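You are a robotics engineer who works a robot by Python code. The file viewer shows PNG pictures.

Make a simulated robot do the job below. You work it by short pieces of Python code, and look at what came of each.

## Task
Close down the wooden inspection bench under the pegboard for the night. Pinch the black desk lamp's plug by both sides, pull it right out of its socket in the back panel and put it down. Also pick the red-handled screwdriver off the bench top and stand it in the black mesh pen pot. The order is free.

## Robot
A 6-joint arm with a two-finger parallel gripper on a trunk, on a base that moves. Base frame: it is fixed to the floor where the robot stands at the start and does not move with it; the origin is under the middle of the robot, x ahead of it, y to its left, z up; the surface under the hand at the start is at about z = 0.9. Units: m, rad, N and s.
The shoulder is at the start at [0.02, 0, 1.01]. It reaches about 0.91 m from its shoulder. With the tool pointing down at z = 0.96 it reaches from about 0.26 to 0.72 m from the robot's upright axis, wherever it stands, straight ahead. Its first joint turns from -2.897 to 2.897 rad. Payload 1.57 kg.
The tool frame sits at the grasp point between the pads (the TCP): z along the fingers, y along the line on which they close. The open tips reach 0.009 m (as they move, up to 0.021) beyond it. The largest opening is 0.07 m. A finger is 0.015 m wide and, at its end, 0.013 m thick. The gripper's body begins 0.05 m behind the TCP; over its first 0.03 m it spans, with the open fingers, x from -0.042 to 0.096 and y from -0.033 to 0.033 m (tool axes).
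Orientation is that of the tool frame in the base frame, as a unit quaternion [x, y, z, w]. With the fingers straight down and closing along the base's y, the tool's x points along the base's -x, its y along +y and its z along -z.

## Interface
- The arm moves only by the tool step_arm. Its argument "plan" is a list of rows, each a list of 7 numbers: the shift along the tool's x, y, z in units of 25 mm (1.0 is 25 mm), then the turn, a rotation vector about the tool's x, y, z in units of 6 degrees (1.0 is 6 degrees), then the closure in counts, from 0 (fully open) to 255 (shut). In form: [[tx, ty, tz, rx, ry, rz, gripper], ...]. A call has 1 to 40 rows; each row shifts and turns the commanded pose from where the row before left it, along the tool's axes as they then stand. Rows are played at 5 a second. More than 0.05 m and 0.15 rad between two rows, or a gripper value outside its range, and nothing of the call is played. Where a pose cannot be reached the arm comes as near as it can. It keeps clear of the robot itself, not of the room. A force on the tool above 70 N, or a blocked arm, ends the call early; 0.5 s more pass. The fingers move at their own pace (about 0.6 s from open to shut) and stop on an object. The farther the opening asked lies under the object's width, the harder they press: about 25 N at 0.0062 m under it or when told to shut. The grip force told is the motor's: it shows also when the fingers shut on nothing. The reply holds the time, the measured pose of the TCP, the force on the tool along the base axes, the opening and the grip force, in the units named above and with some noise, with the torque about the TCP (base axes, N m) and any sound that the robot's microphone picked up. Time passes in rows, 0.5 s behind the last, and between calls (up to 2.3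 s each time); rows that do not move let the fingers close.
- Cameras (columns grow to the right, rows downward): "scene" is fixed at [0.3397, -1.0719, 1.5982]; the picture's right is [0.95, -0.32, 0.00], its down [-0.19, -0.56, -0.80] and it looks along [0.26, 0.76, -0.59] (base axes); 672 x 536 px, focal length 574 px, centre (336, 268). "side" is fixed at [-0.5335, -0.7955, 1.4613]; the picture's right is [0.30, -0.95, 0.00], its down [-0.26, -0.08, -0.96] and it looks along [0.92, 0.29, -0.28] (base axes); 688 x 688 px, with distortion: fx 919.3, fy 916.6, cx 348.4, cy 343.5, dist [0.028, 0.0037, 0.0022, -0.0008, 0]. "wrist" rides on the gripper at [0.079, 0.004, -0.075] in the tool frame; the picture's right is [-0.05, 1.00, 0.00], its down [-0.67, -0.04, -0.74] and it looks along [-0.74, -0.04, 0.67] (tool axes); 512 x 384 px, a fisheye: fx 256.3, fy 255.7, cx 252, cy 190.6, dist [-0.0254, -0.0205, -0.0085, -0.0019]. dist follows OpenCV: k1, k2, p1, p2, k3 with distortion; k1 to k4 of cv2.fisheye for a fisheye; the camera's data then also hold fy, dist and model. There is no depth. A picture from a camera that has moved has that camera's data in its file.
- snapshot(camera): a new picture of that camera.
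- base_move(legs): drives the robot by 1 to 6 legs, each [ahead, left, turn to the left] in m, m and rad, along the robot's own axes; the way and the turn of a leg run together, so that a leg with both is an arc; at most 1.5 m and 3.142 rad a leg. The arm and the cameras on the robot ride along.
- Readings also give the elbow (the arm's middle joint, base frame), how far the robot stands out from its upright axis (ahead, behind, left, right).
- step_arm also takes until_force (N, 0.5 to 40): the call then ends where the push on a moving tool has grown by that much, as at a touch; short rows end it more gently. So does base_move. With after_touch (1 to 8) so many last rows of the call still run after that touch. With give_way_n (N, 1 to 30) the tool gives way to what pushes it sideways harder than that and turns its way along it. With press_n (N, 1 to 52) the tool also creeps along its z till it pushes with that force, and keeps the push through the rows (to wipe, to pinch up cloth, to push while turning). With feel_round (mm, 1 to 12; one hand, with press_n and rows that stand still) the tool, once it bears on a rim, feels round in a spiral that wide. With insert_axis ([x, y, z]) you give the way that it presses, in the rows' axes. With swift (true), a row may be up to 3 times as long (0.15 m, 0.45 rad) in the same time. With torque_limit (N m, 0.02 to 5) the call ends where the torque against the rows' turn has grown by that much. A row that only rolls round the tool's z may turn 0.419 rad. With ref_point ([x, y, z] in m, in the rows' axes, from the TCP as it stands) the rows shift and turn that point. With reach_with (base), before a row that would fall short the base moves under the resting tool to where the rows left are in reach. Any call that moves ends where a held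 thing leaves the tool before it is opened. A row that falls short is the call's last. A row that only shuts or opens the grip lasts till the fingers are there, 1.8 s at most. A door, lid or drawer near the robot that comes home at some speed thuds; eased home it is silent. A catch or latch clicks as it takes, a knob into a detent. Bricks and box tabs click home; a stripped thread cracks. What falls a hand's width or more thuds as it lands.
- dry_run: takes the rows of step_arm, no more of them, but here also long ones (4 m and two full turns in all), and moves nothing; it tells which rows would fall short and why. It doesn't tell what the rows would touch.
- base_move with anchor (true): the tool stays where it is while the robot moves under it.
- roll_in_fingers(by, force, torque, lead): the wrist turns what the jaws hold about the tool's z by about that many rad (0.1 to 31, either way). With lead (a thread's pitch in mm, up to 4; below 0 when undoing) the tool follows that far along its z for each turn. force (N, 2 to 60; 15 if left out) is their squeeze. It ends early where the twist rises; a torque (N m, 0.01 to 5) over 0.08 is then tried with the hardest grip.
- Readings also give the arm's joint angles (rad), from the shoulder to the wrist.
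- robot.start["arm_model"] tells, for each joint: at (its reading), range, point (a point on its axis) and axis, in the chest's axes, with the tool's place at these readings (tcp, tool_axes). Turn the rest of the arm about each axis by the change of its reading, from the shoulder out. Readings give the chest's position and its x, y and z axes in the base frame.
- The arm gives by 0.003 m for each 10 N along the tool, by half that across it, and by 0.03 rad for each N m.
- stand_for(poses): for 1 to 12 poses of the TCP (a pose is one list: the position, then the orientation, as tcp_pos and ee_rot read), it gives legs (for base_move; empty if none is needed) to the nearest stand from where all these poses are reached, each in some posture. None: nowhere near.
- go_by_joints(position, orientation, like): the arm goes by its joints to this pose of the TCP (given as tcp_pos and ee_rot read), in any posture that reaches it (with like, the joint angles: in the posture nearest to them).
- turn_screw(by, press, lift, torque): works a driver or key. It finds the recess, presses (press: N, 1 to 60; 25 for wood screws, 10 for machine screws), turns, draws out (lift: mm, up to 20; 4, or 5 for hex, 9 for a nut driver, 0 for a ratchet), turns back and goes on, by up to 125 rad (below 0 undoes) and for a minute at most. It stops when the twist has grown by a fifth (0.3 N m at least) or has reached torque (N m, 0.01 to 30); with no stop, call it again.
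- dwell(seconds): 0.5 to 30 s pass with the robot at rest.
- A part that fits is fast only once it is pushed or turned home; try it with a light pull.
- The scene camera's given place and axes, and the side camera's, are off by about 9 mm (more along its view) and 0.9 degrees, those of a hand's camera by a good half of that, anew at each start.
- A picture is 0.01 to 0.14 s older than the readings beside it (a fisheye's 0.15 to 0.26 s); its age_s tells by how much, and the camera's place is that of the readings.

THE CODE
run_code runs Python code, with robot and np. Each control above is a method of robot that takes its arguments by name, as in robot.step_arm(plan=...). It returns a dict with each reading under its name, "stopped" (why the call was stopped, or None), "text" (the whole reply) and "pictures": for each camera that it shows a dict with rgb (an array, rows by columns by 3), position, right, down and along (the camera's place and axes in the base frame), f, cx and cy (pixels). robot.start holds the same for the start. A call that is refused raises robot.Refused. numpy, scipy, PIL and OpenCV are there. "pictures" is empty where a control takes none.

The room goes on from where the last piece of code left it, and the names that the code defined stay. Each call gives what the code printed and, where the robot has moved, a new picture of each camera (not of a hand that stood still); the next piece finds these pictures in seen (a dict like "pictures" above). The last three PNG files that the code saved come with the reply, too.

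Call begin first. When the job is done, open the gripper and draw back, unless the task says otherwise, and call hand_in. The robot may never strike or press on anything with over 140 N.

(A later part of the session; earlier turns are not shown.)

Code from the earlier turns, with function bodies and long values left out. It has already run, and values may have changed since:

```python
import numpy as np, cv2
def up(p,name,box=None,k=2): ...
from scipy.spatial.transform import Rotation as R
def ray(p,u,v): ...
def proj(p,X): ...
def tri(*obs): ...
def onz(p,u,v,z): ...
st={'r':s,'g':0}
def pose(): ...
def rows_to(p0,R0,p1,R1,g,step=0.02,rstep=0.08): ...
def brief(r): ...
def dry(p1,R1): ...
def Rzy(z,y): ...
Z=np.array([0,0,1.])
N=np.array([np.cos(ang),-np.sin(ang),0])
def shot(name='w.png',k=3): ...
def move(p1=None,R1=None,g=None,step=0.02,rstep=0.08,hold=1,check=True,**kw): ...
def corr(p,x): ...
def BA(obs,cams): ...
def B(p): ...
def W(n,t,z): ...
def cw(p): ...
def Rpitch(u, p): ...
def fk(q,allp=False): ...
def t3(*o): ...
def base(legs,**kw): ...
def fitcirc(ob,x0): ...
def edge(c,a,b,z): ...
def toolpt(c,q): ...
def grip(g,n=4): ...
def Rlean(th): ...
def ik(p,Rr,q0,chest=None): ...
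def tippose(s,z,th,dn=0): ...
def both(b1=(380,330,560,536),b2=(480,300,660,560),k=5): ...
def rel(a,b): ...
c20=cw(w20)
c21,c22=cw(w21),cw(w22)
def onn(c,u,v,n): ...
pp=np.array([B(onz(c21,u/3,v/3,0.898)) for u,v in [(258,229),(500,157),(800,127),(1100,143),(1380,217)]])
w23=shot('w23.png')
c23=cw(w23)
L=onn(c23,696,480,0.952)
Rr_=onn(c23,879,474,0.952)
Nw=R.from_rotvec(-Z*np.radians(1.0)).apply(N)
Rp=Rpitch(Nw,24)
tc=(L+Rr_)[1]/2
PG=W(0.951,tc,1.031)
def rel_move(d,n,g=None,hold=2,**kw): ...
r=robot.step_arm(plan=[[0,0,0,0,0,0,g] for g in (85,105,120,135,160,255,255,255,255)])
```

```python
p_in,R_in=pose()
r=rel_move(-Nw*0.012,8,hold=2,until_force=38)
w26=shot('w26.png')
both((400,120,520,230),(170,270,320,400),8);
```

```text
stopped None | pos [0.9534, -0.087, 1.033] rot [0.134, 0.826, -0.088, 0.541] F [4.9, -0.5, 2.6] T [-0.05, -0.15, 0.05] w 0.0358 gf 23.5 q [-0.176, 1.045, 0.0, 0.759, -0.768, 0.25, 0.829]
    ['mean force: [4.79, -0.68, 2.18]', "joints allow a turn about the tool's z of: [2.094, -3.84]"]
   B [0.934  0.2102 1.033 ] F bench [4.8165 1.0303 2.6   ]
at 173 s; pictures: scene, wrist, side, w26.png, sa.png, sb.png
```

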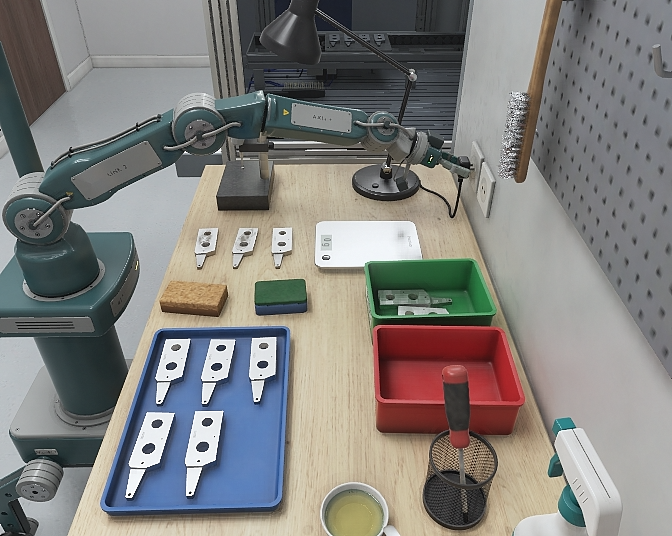

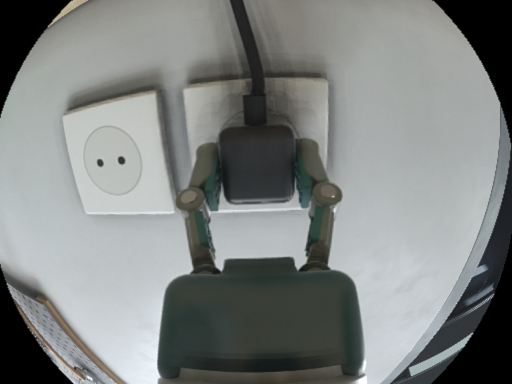

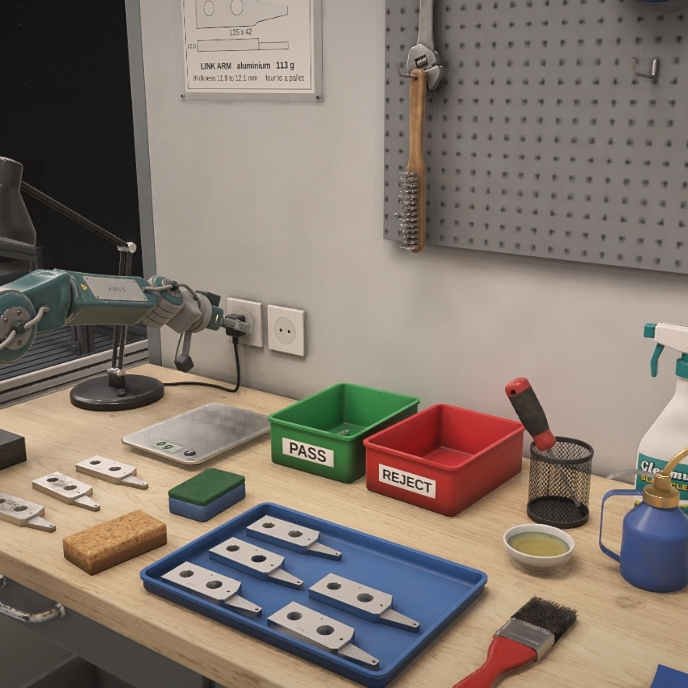

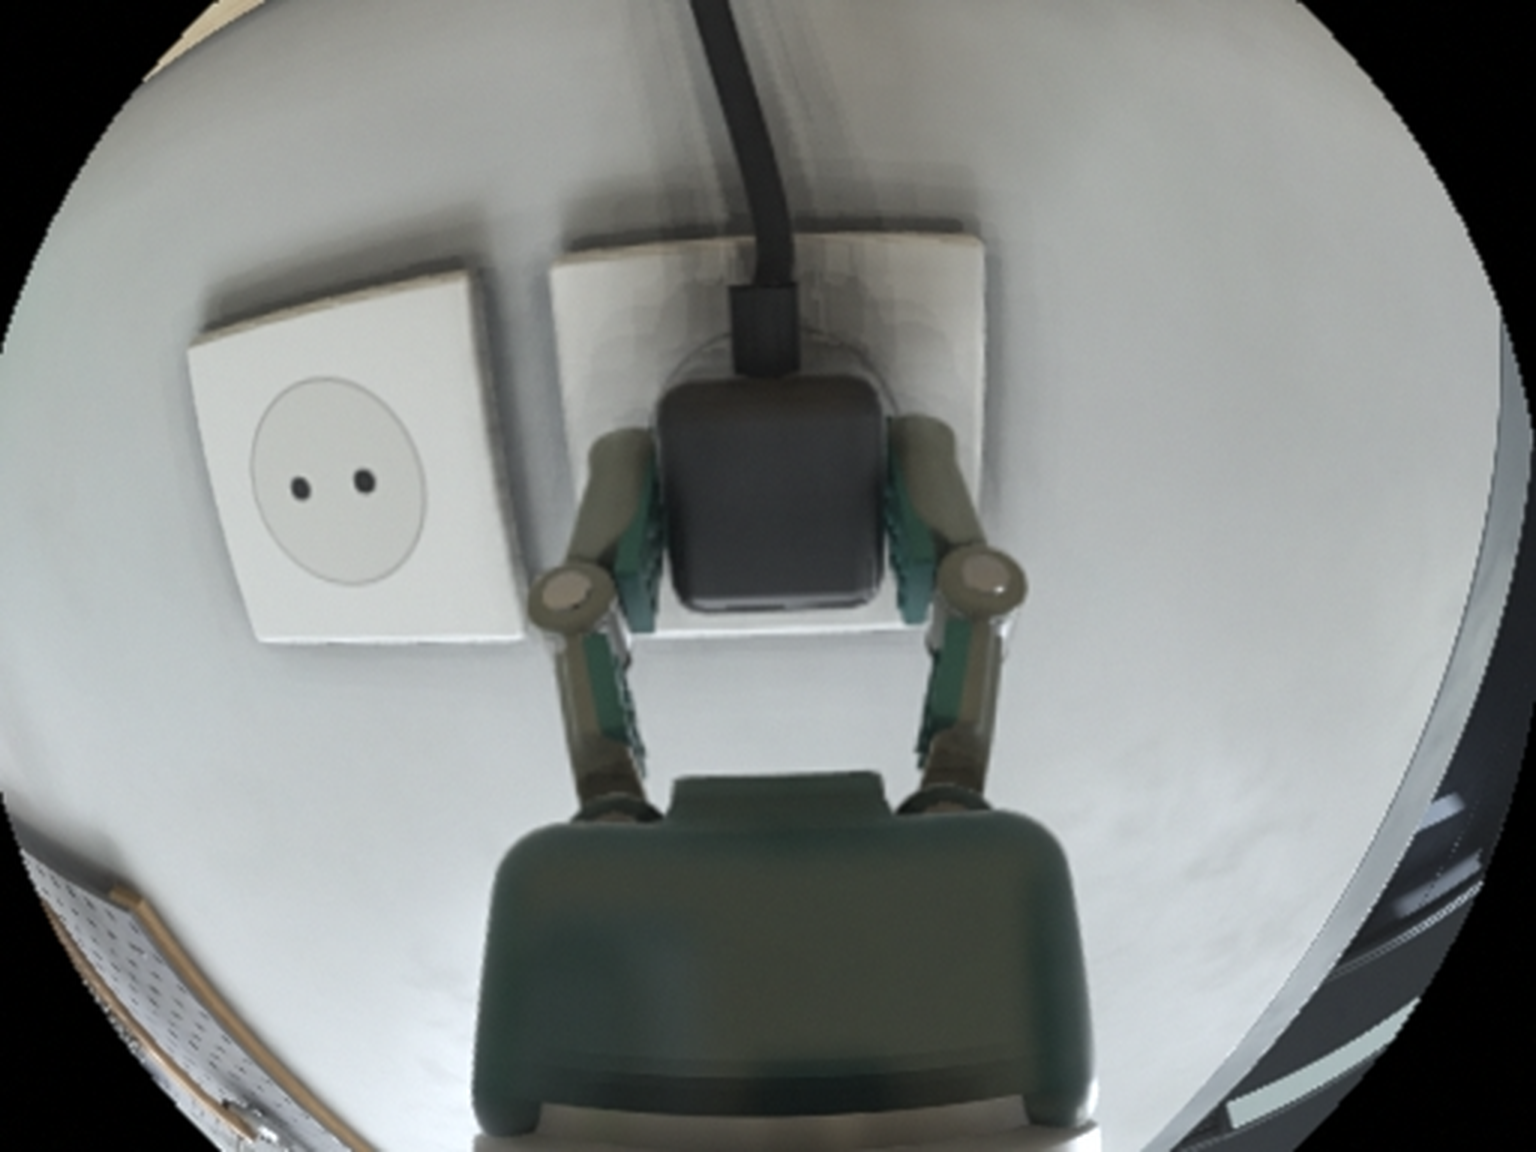

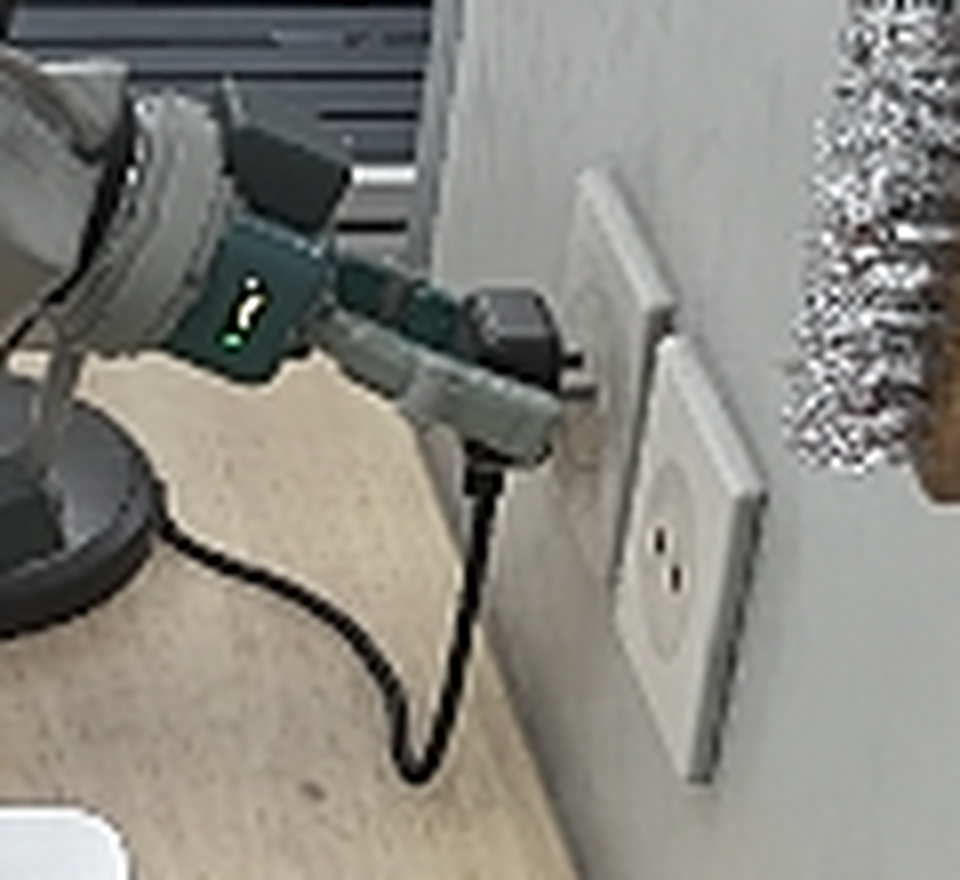

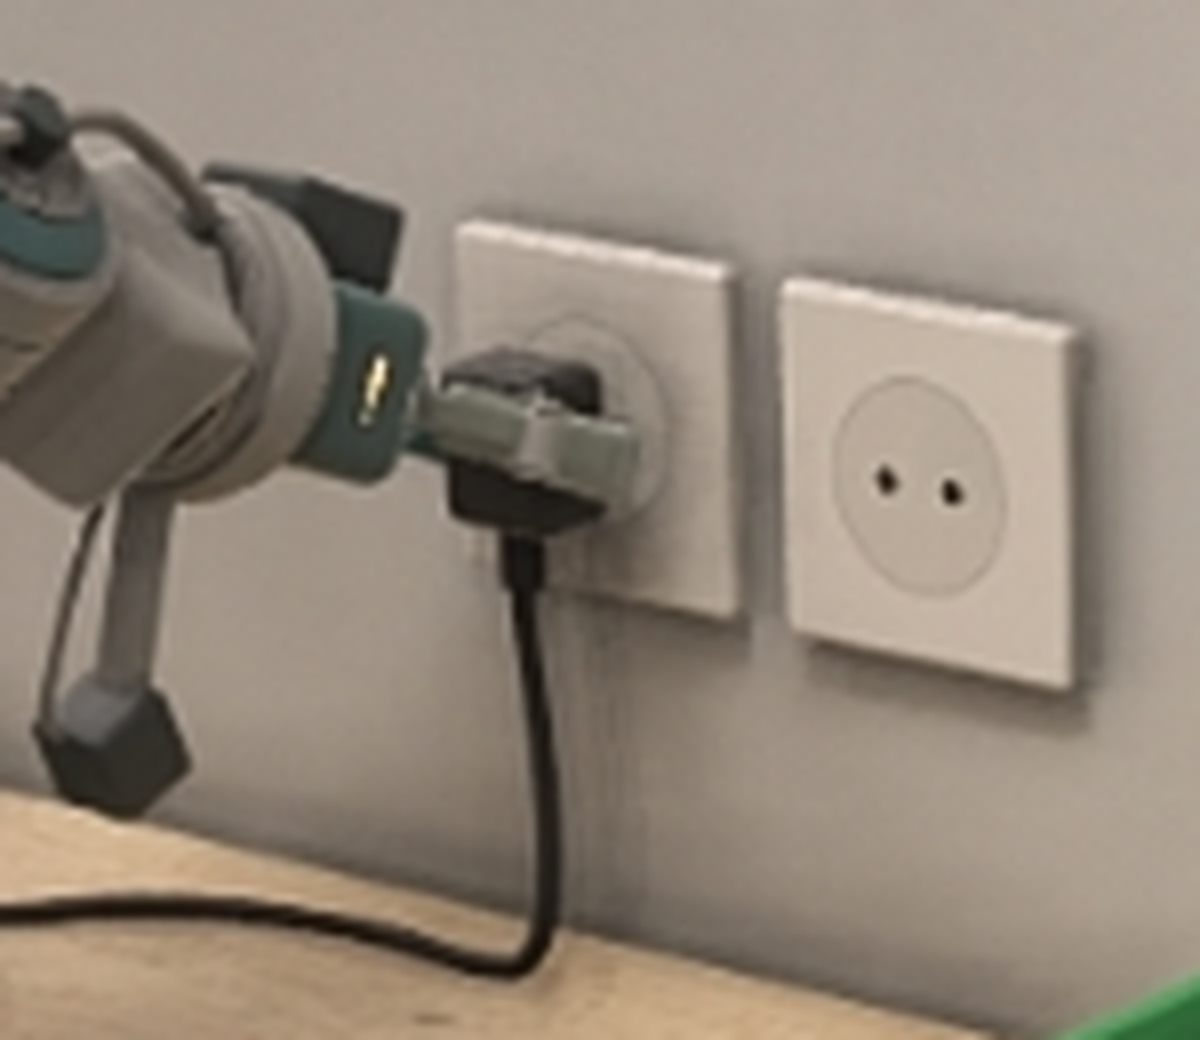

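```python
r=rel_move(-Nw*0.028,14,hold=3,until_force=30)
w27=shot('w27.png')
both((400,120,520,230),(170,270,320,400),8);
```

```text
stopped None | pos [0.9248, -0.0779, 1.0331] rot [0.135, 0.827, -0.089, 0.539] F [0.3, 0.3, 1.2] T [-0.02, -0.03, 0.02] w 0.0358 gf 23.9 q [-0.185, 0.92, 0.0, 0.997, -1.173, 0.197, 1.246]
    ['mean force: [0.08, -0.3, -0.21]', "joints allow a turn about the tool's z of: [1.745, -4.189]", 'heard: pop']
   B [0.904  0.2101 1.0331] F bench [0.1933 0.3777 1.2   ]
at 177 s; pictures: scene, wrist, side, w27.png, sa.png, sb.png
```

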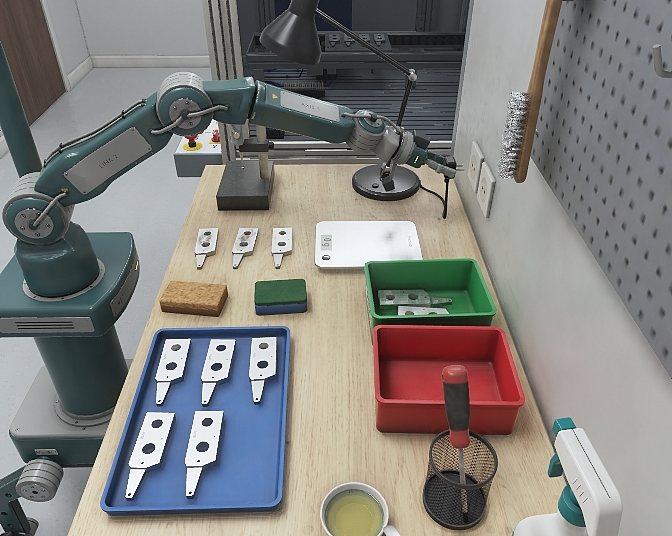

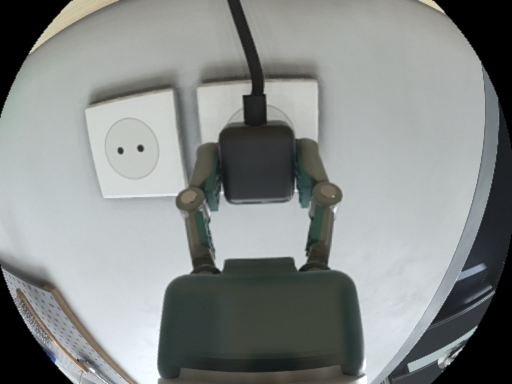

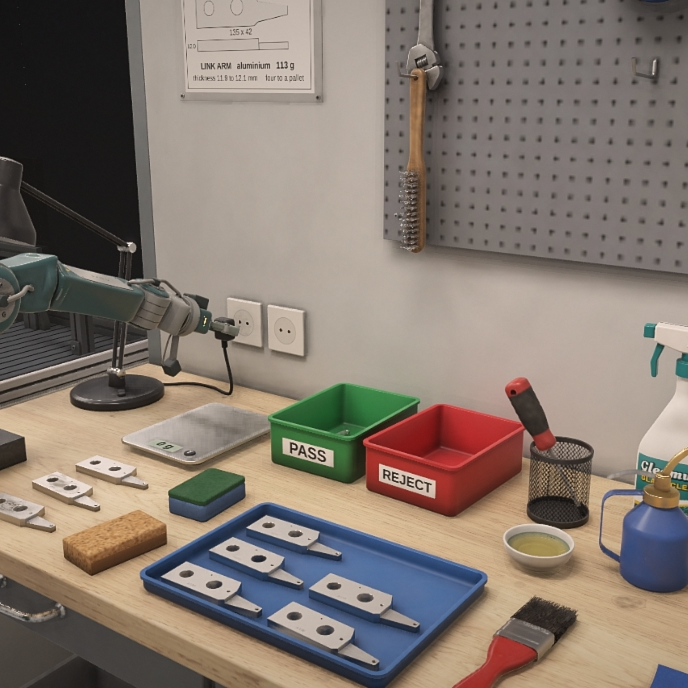

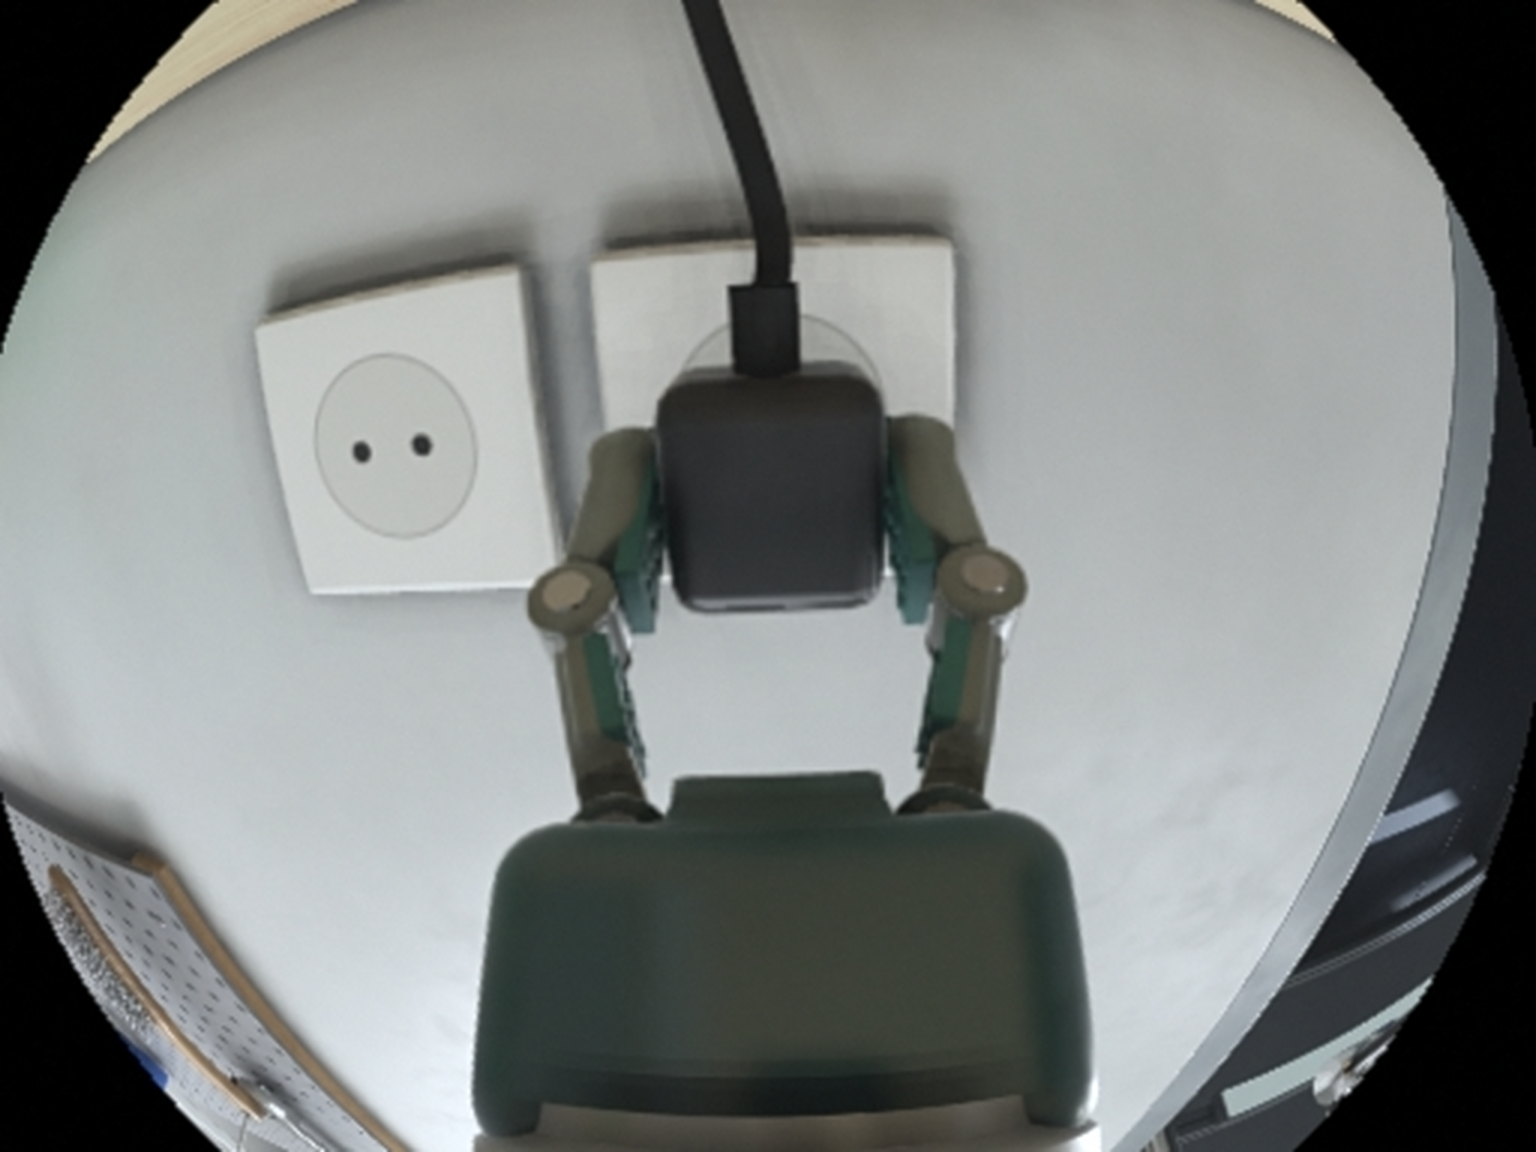

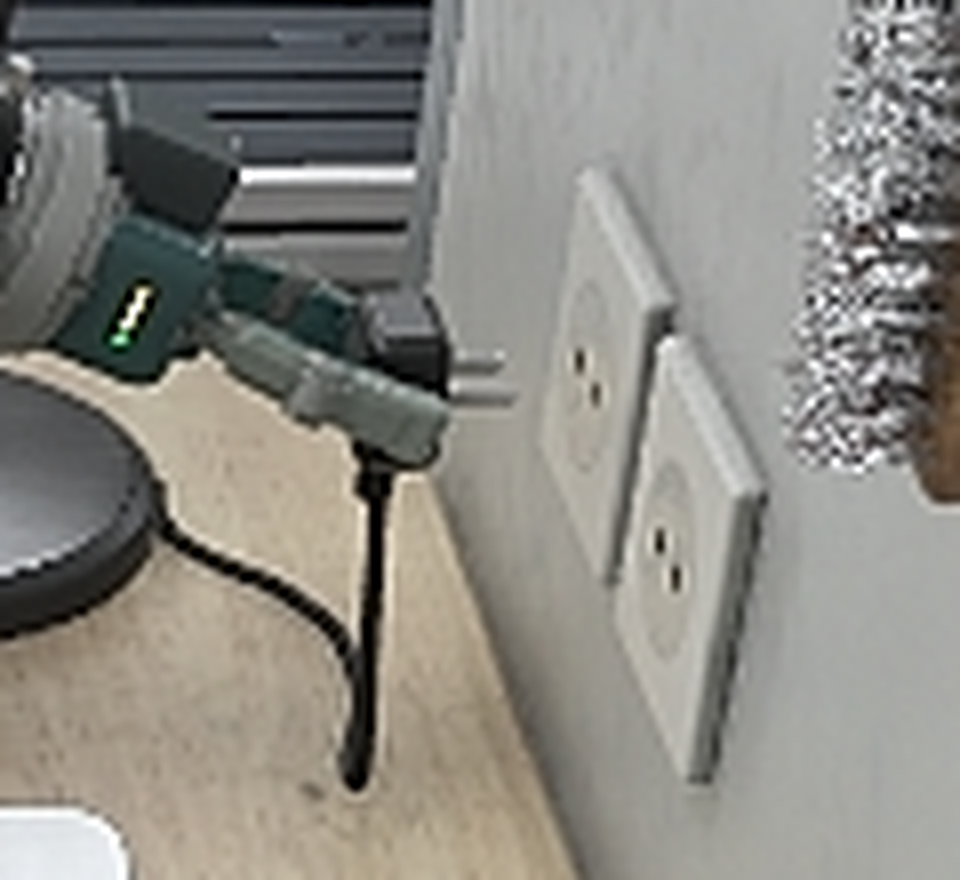

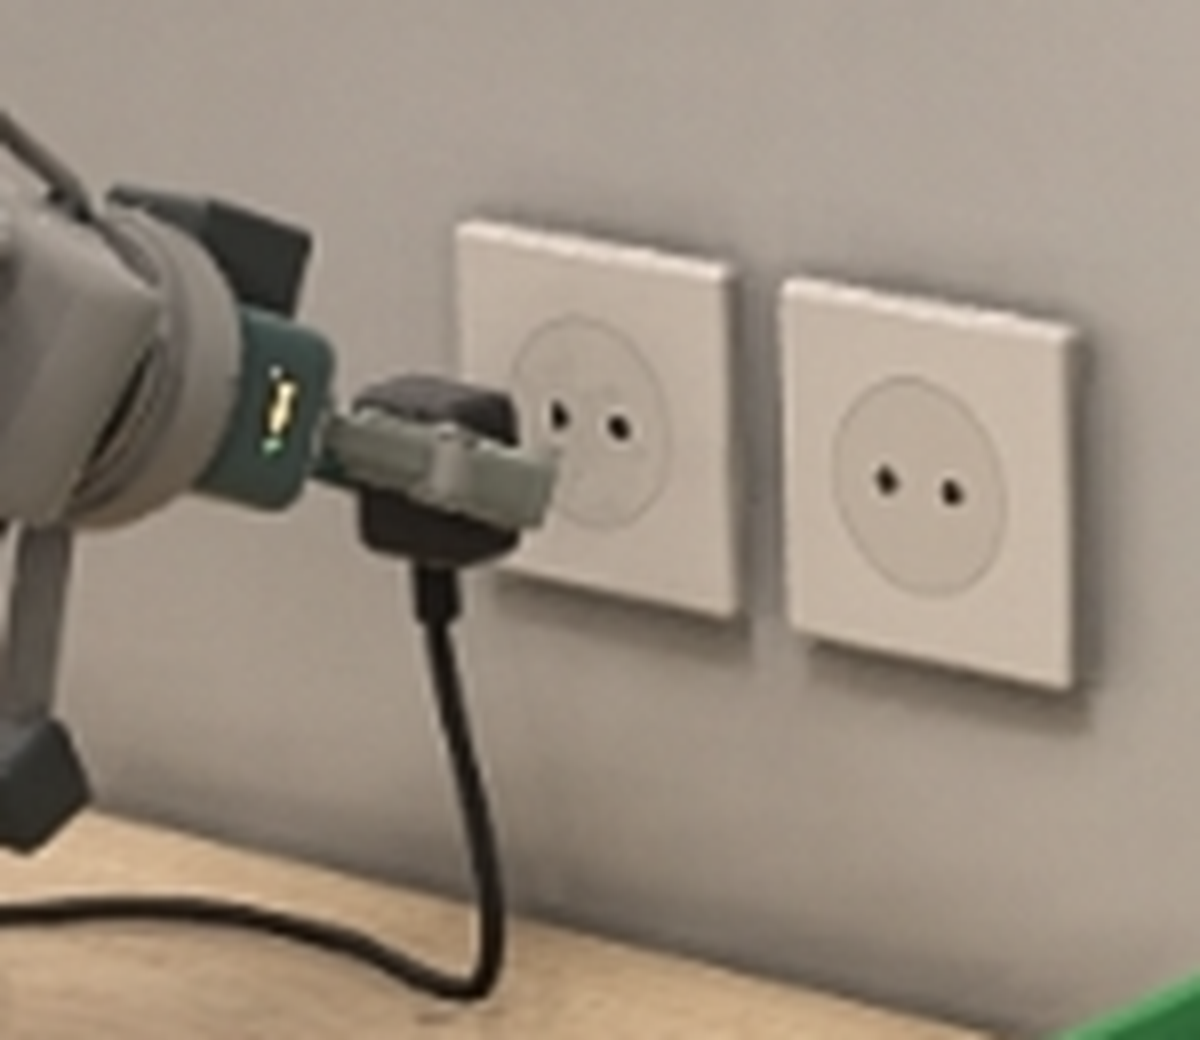

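```python
print('scale',[B(onz(c20,u/3,v/3,0.915)) for u,v in [(1000,195),(947,410),(662,205),(703,420)]])
print('lamp base',[B(onz(c20,u/3,v/3,0.905)) for u,v in [(1103,390),(1303,350),(1230,302),(1170,440),(1140,335)]])
r=move(W(0.865,0.218,1.005),Rpitch(Nw,45),step=0.005,rstep=0.025,hold=2,until_force=5)
w28=shot('w28.png')
both((340,120,520,270),(110,270,320,460),6);
```

```text
scale [array([0.6352, 0.1721, 0.915 ]), array([0.8342, 0.1747, 0.915 ]), array([0.6367, 0.0093, 0.915 ]), array([0.8343, 0.0068, 0.915 ])]
lamp base [array([0.823 , 0.2928, 0.905 ]), array([0.7552, 0.4468, 0.905 ]), array([0.7138, 0.3524, 0.905 ]), array([0.8942, 0.3834, 0.905 ]), array([0.7565, 0.2979, 0.905 ])]
stopped None | pos [0.8899, -0.0573, 1.0037] rot [0.151, 0.911, -0.061, 0.38] F [1.5, -0.2, 0.3] T [-0.03, -0.1, 0.01] w 0.0358 gf 23.7 q [-0.197, 0.902, 0.0, 0.949, -0.298, 0.529, 0.414]
    ['mean force: [0.2, -0.74, -0.04]', "joints allow a turn about the tool's z of: [2.618, -3.316]"]
    err mm [-0.2329  1.1159 -1.3   ] deg [ 0.1153 -0.3036  0.1632]
at 181 s; pictures: scene, wrist, side, w28.png, sa.png, sb.png
```

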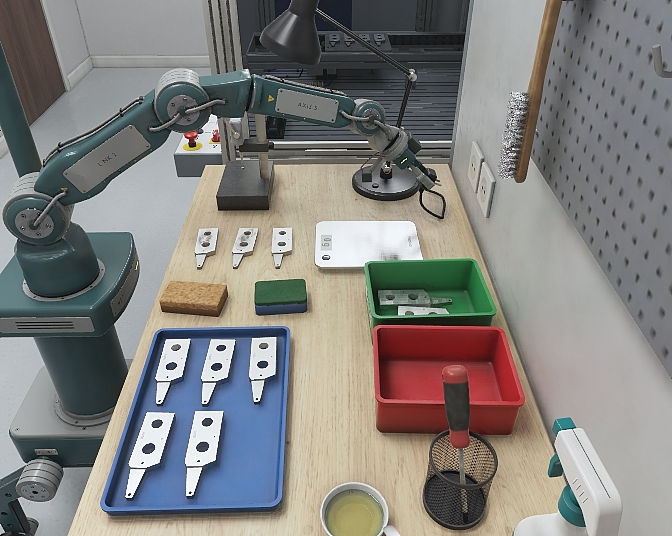

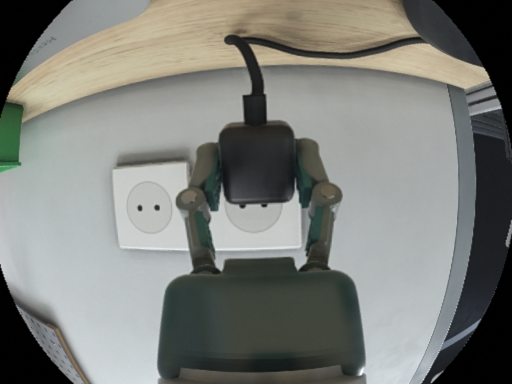

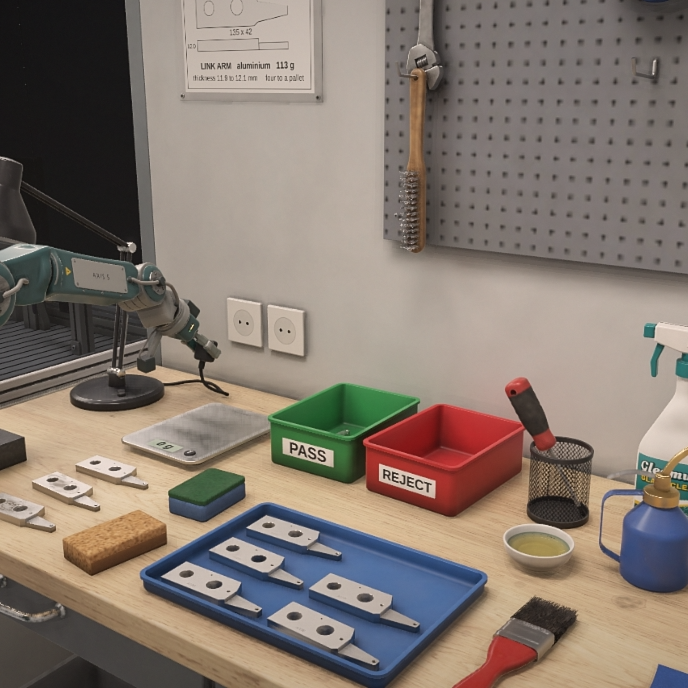

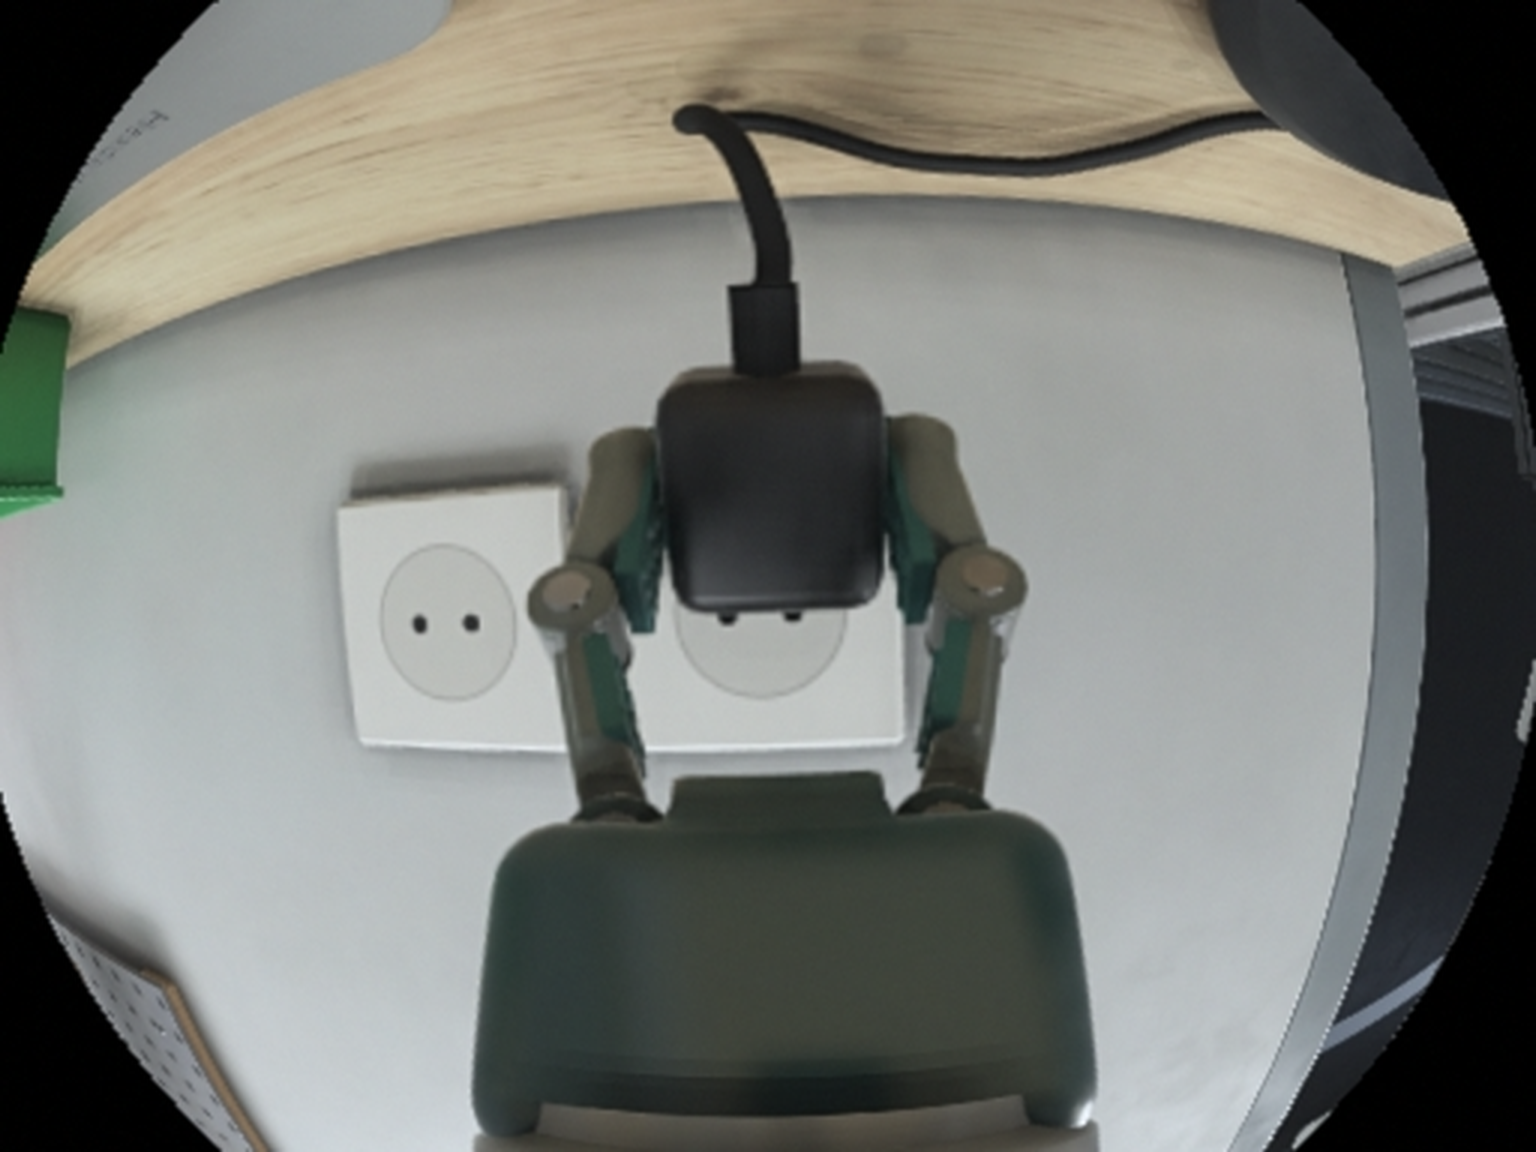

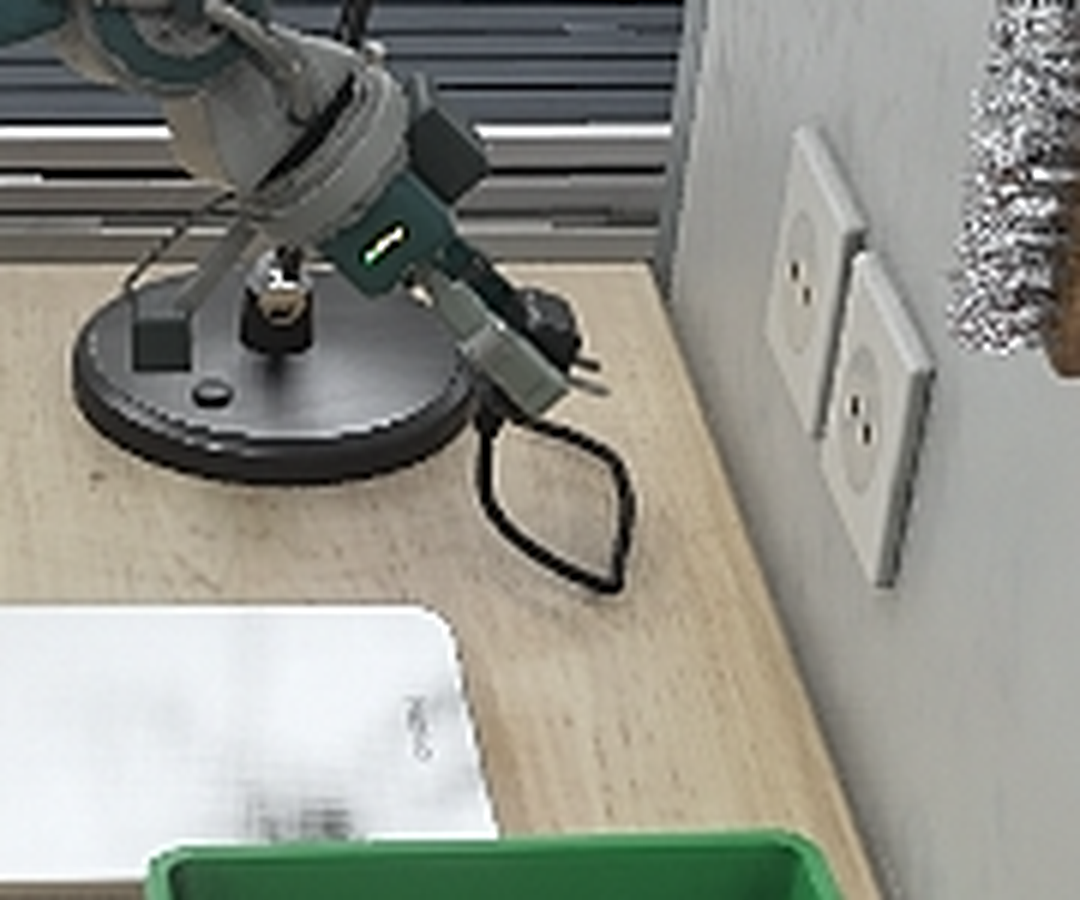

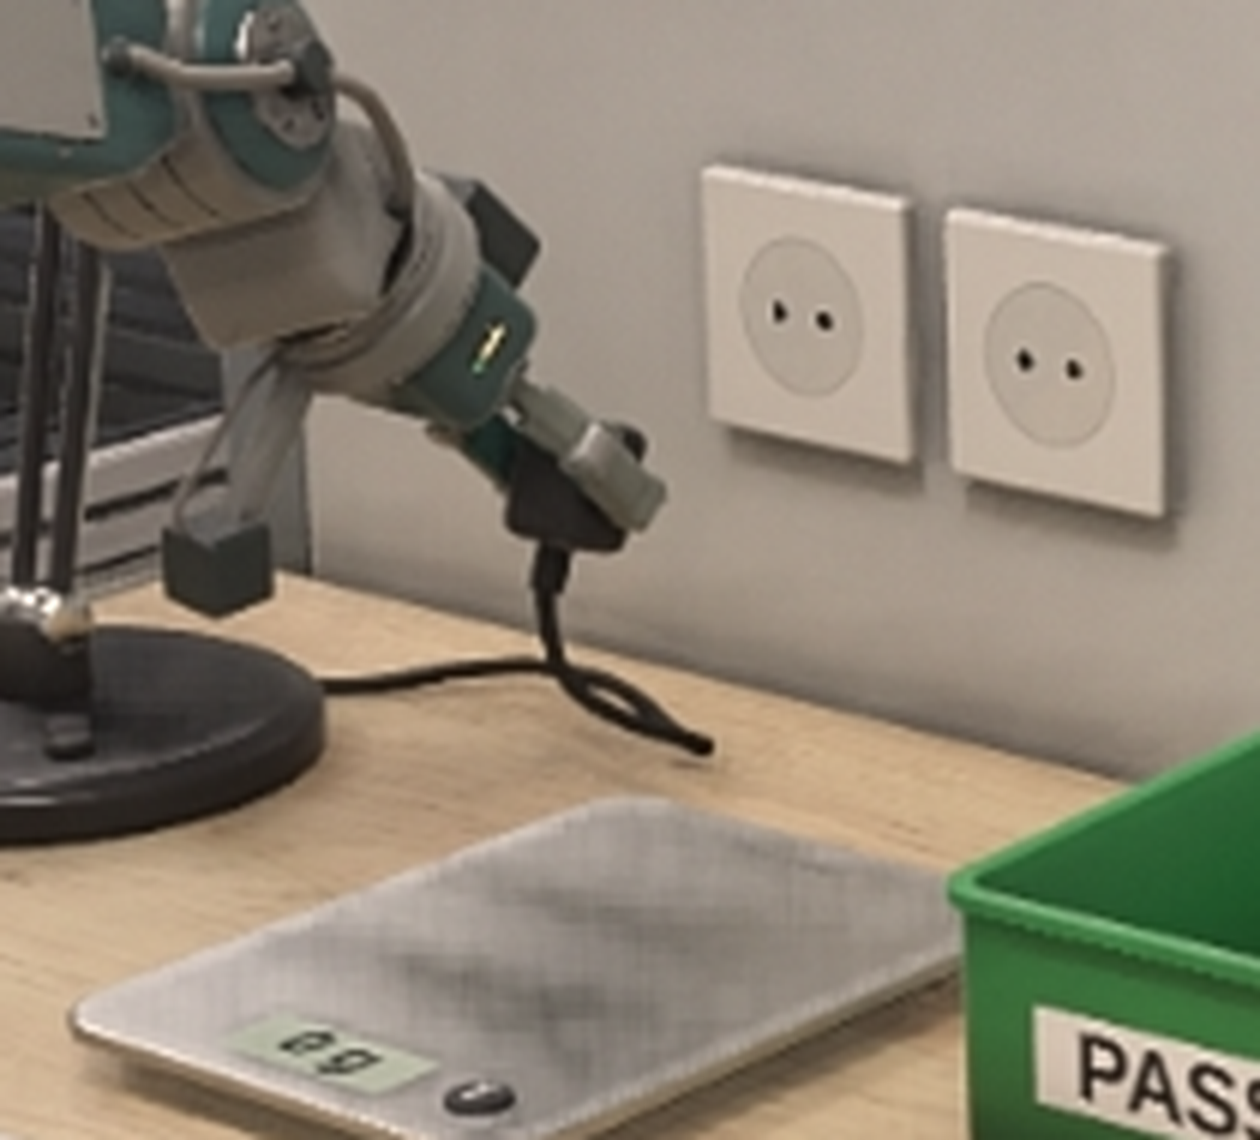

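```python
r=move(W(0.825,0.229,0.96),Rpitch(Nw,67),step=0.005,rstep=0.025,hold=2,until_force=5)
w29=shot('w29.png')
both((340,120,520,270),(110,270,320,460),6);
```

```text
stopped None | pos [0.8563, -0.0365, 0.9627] rot [0.163, 0.966, -0.034, 0.196] F [2.2, -0.5, 1.3] T [-0.02, -0.08, 0.0] w 0.0358 gf 23.4 q [-0.206, 1.011, 0.0, 0.745, -0.106, 0.993, 0.271]
    ['mean force: [1.57, -0.7, 2.92]', "joints allow a turn about the tool's z of: [2.618, -3.142]"]
    err mm [ 0.85   -0.8459  2.7   ] deg [-0.0829  0.0747 -0.2763]
at 185 s; pictures: scene, wrist, side, w29.png, sa.png, sb.png
```

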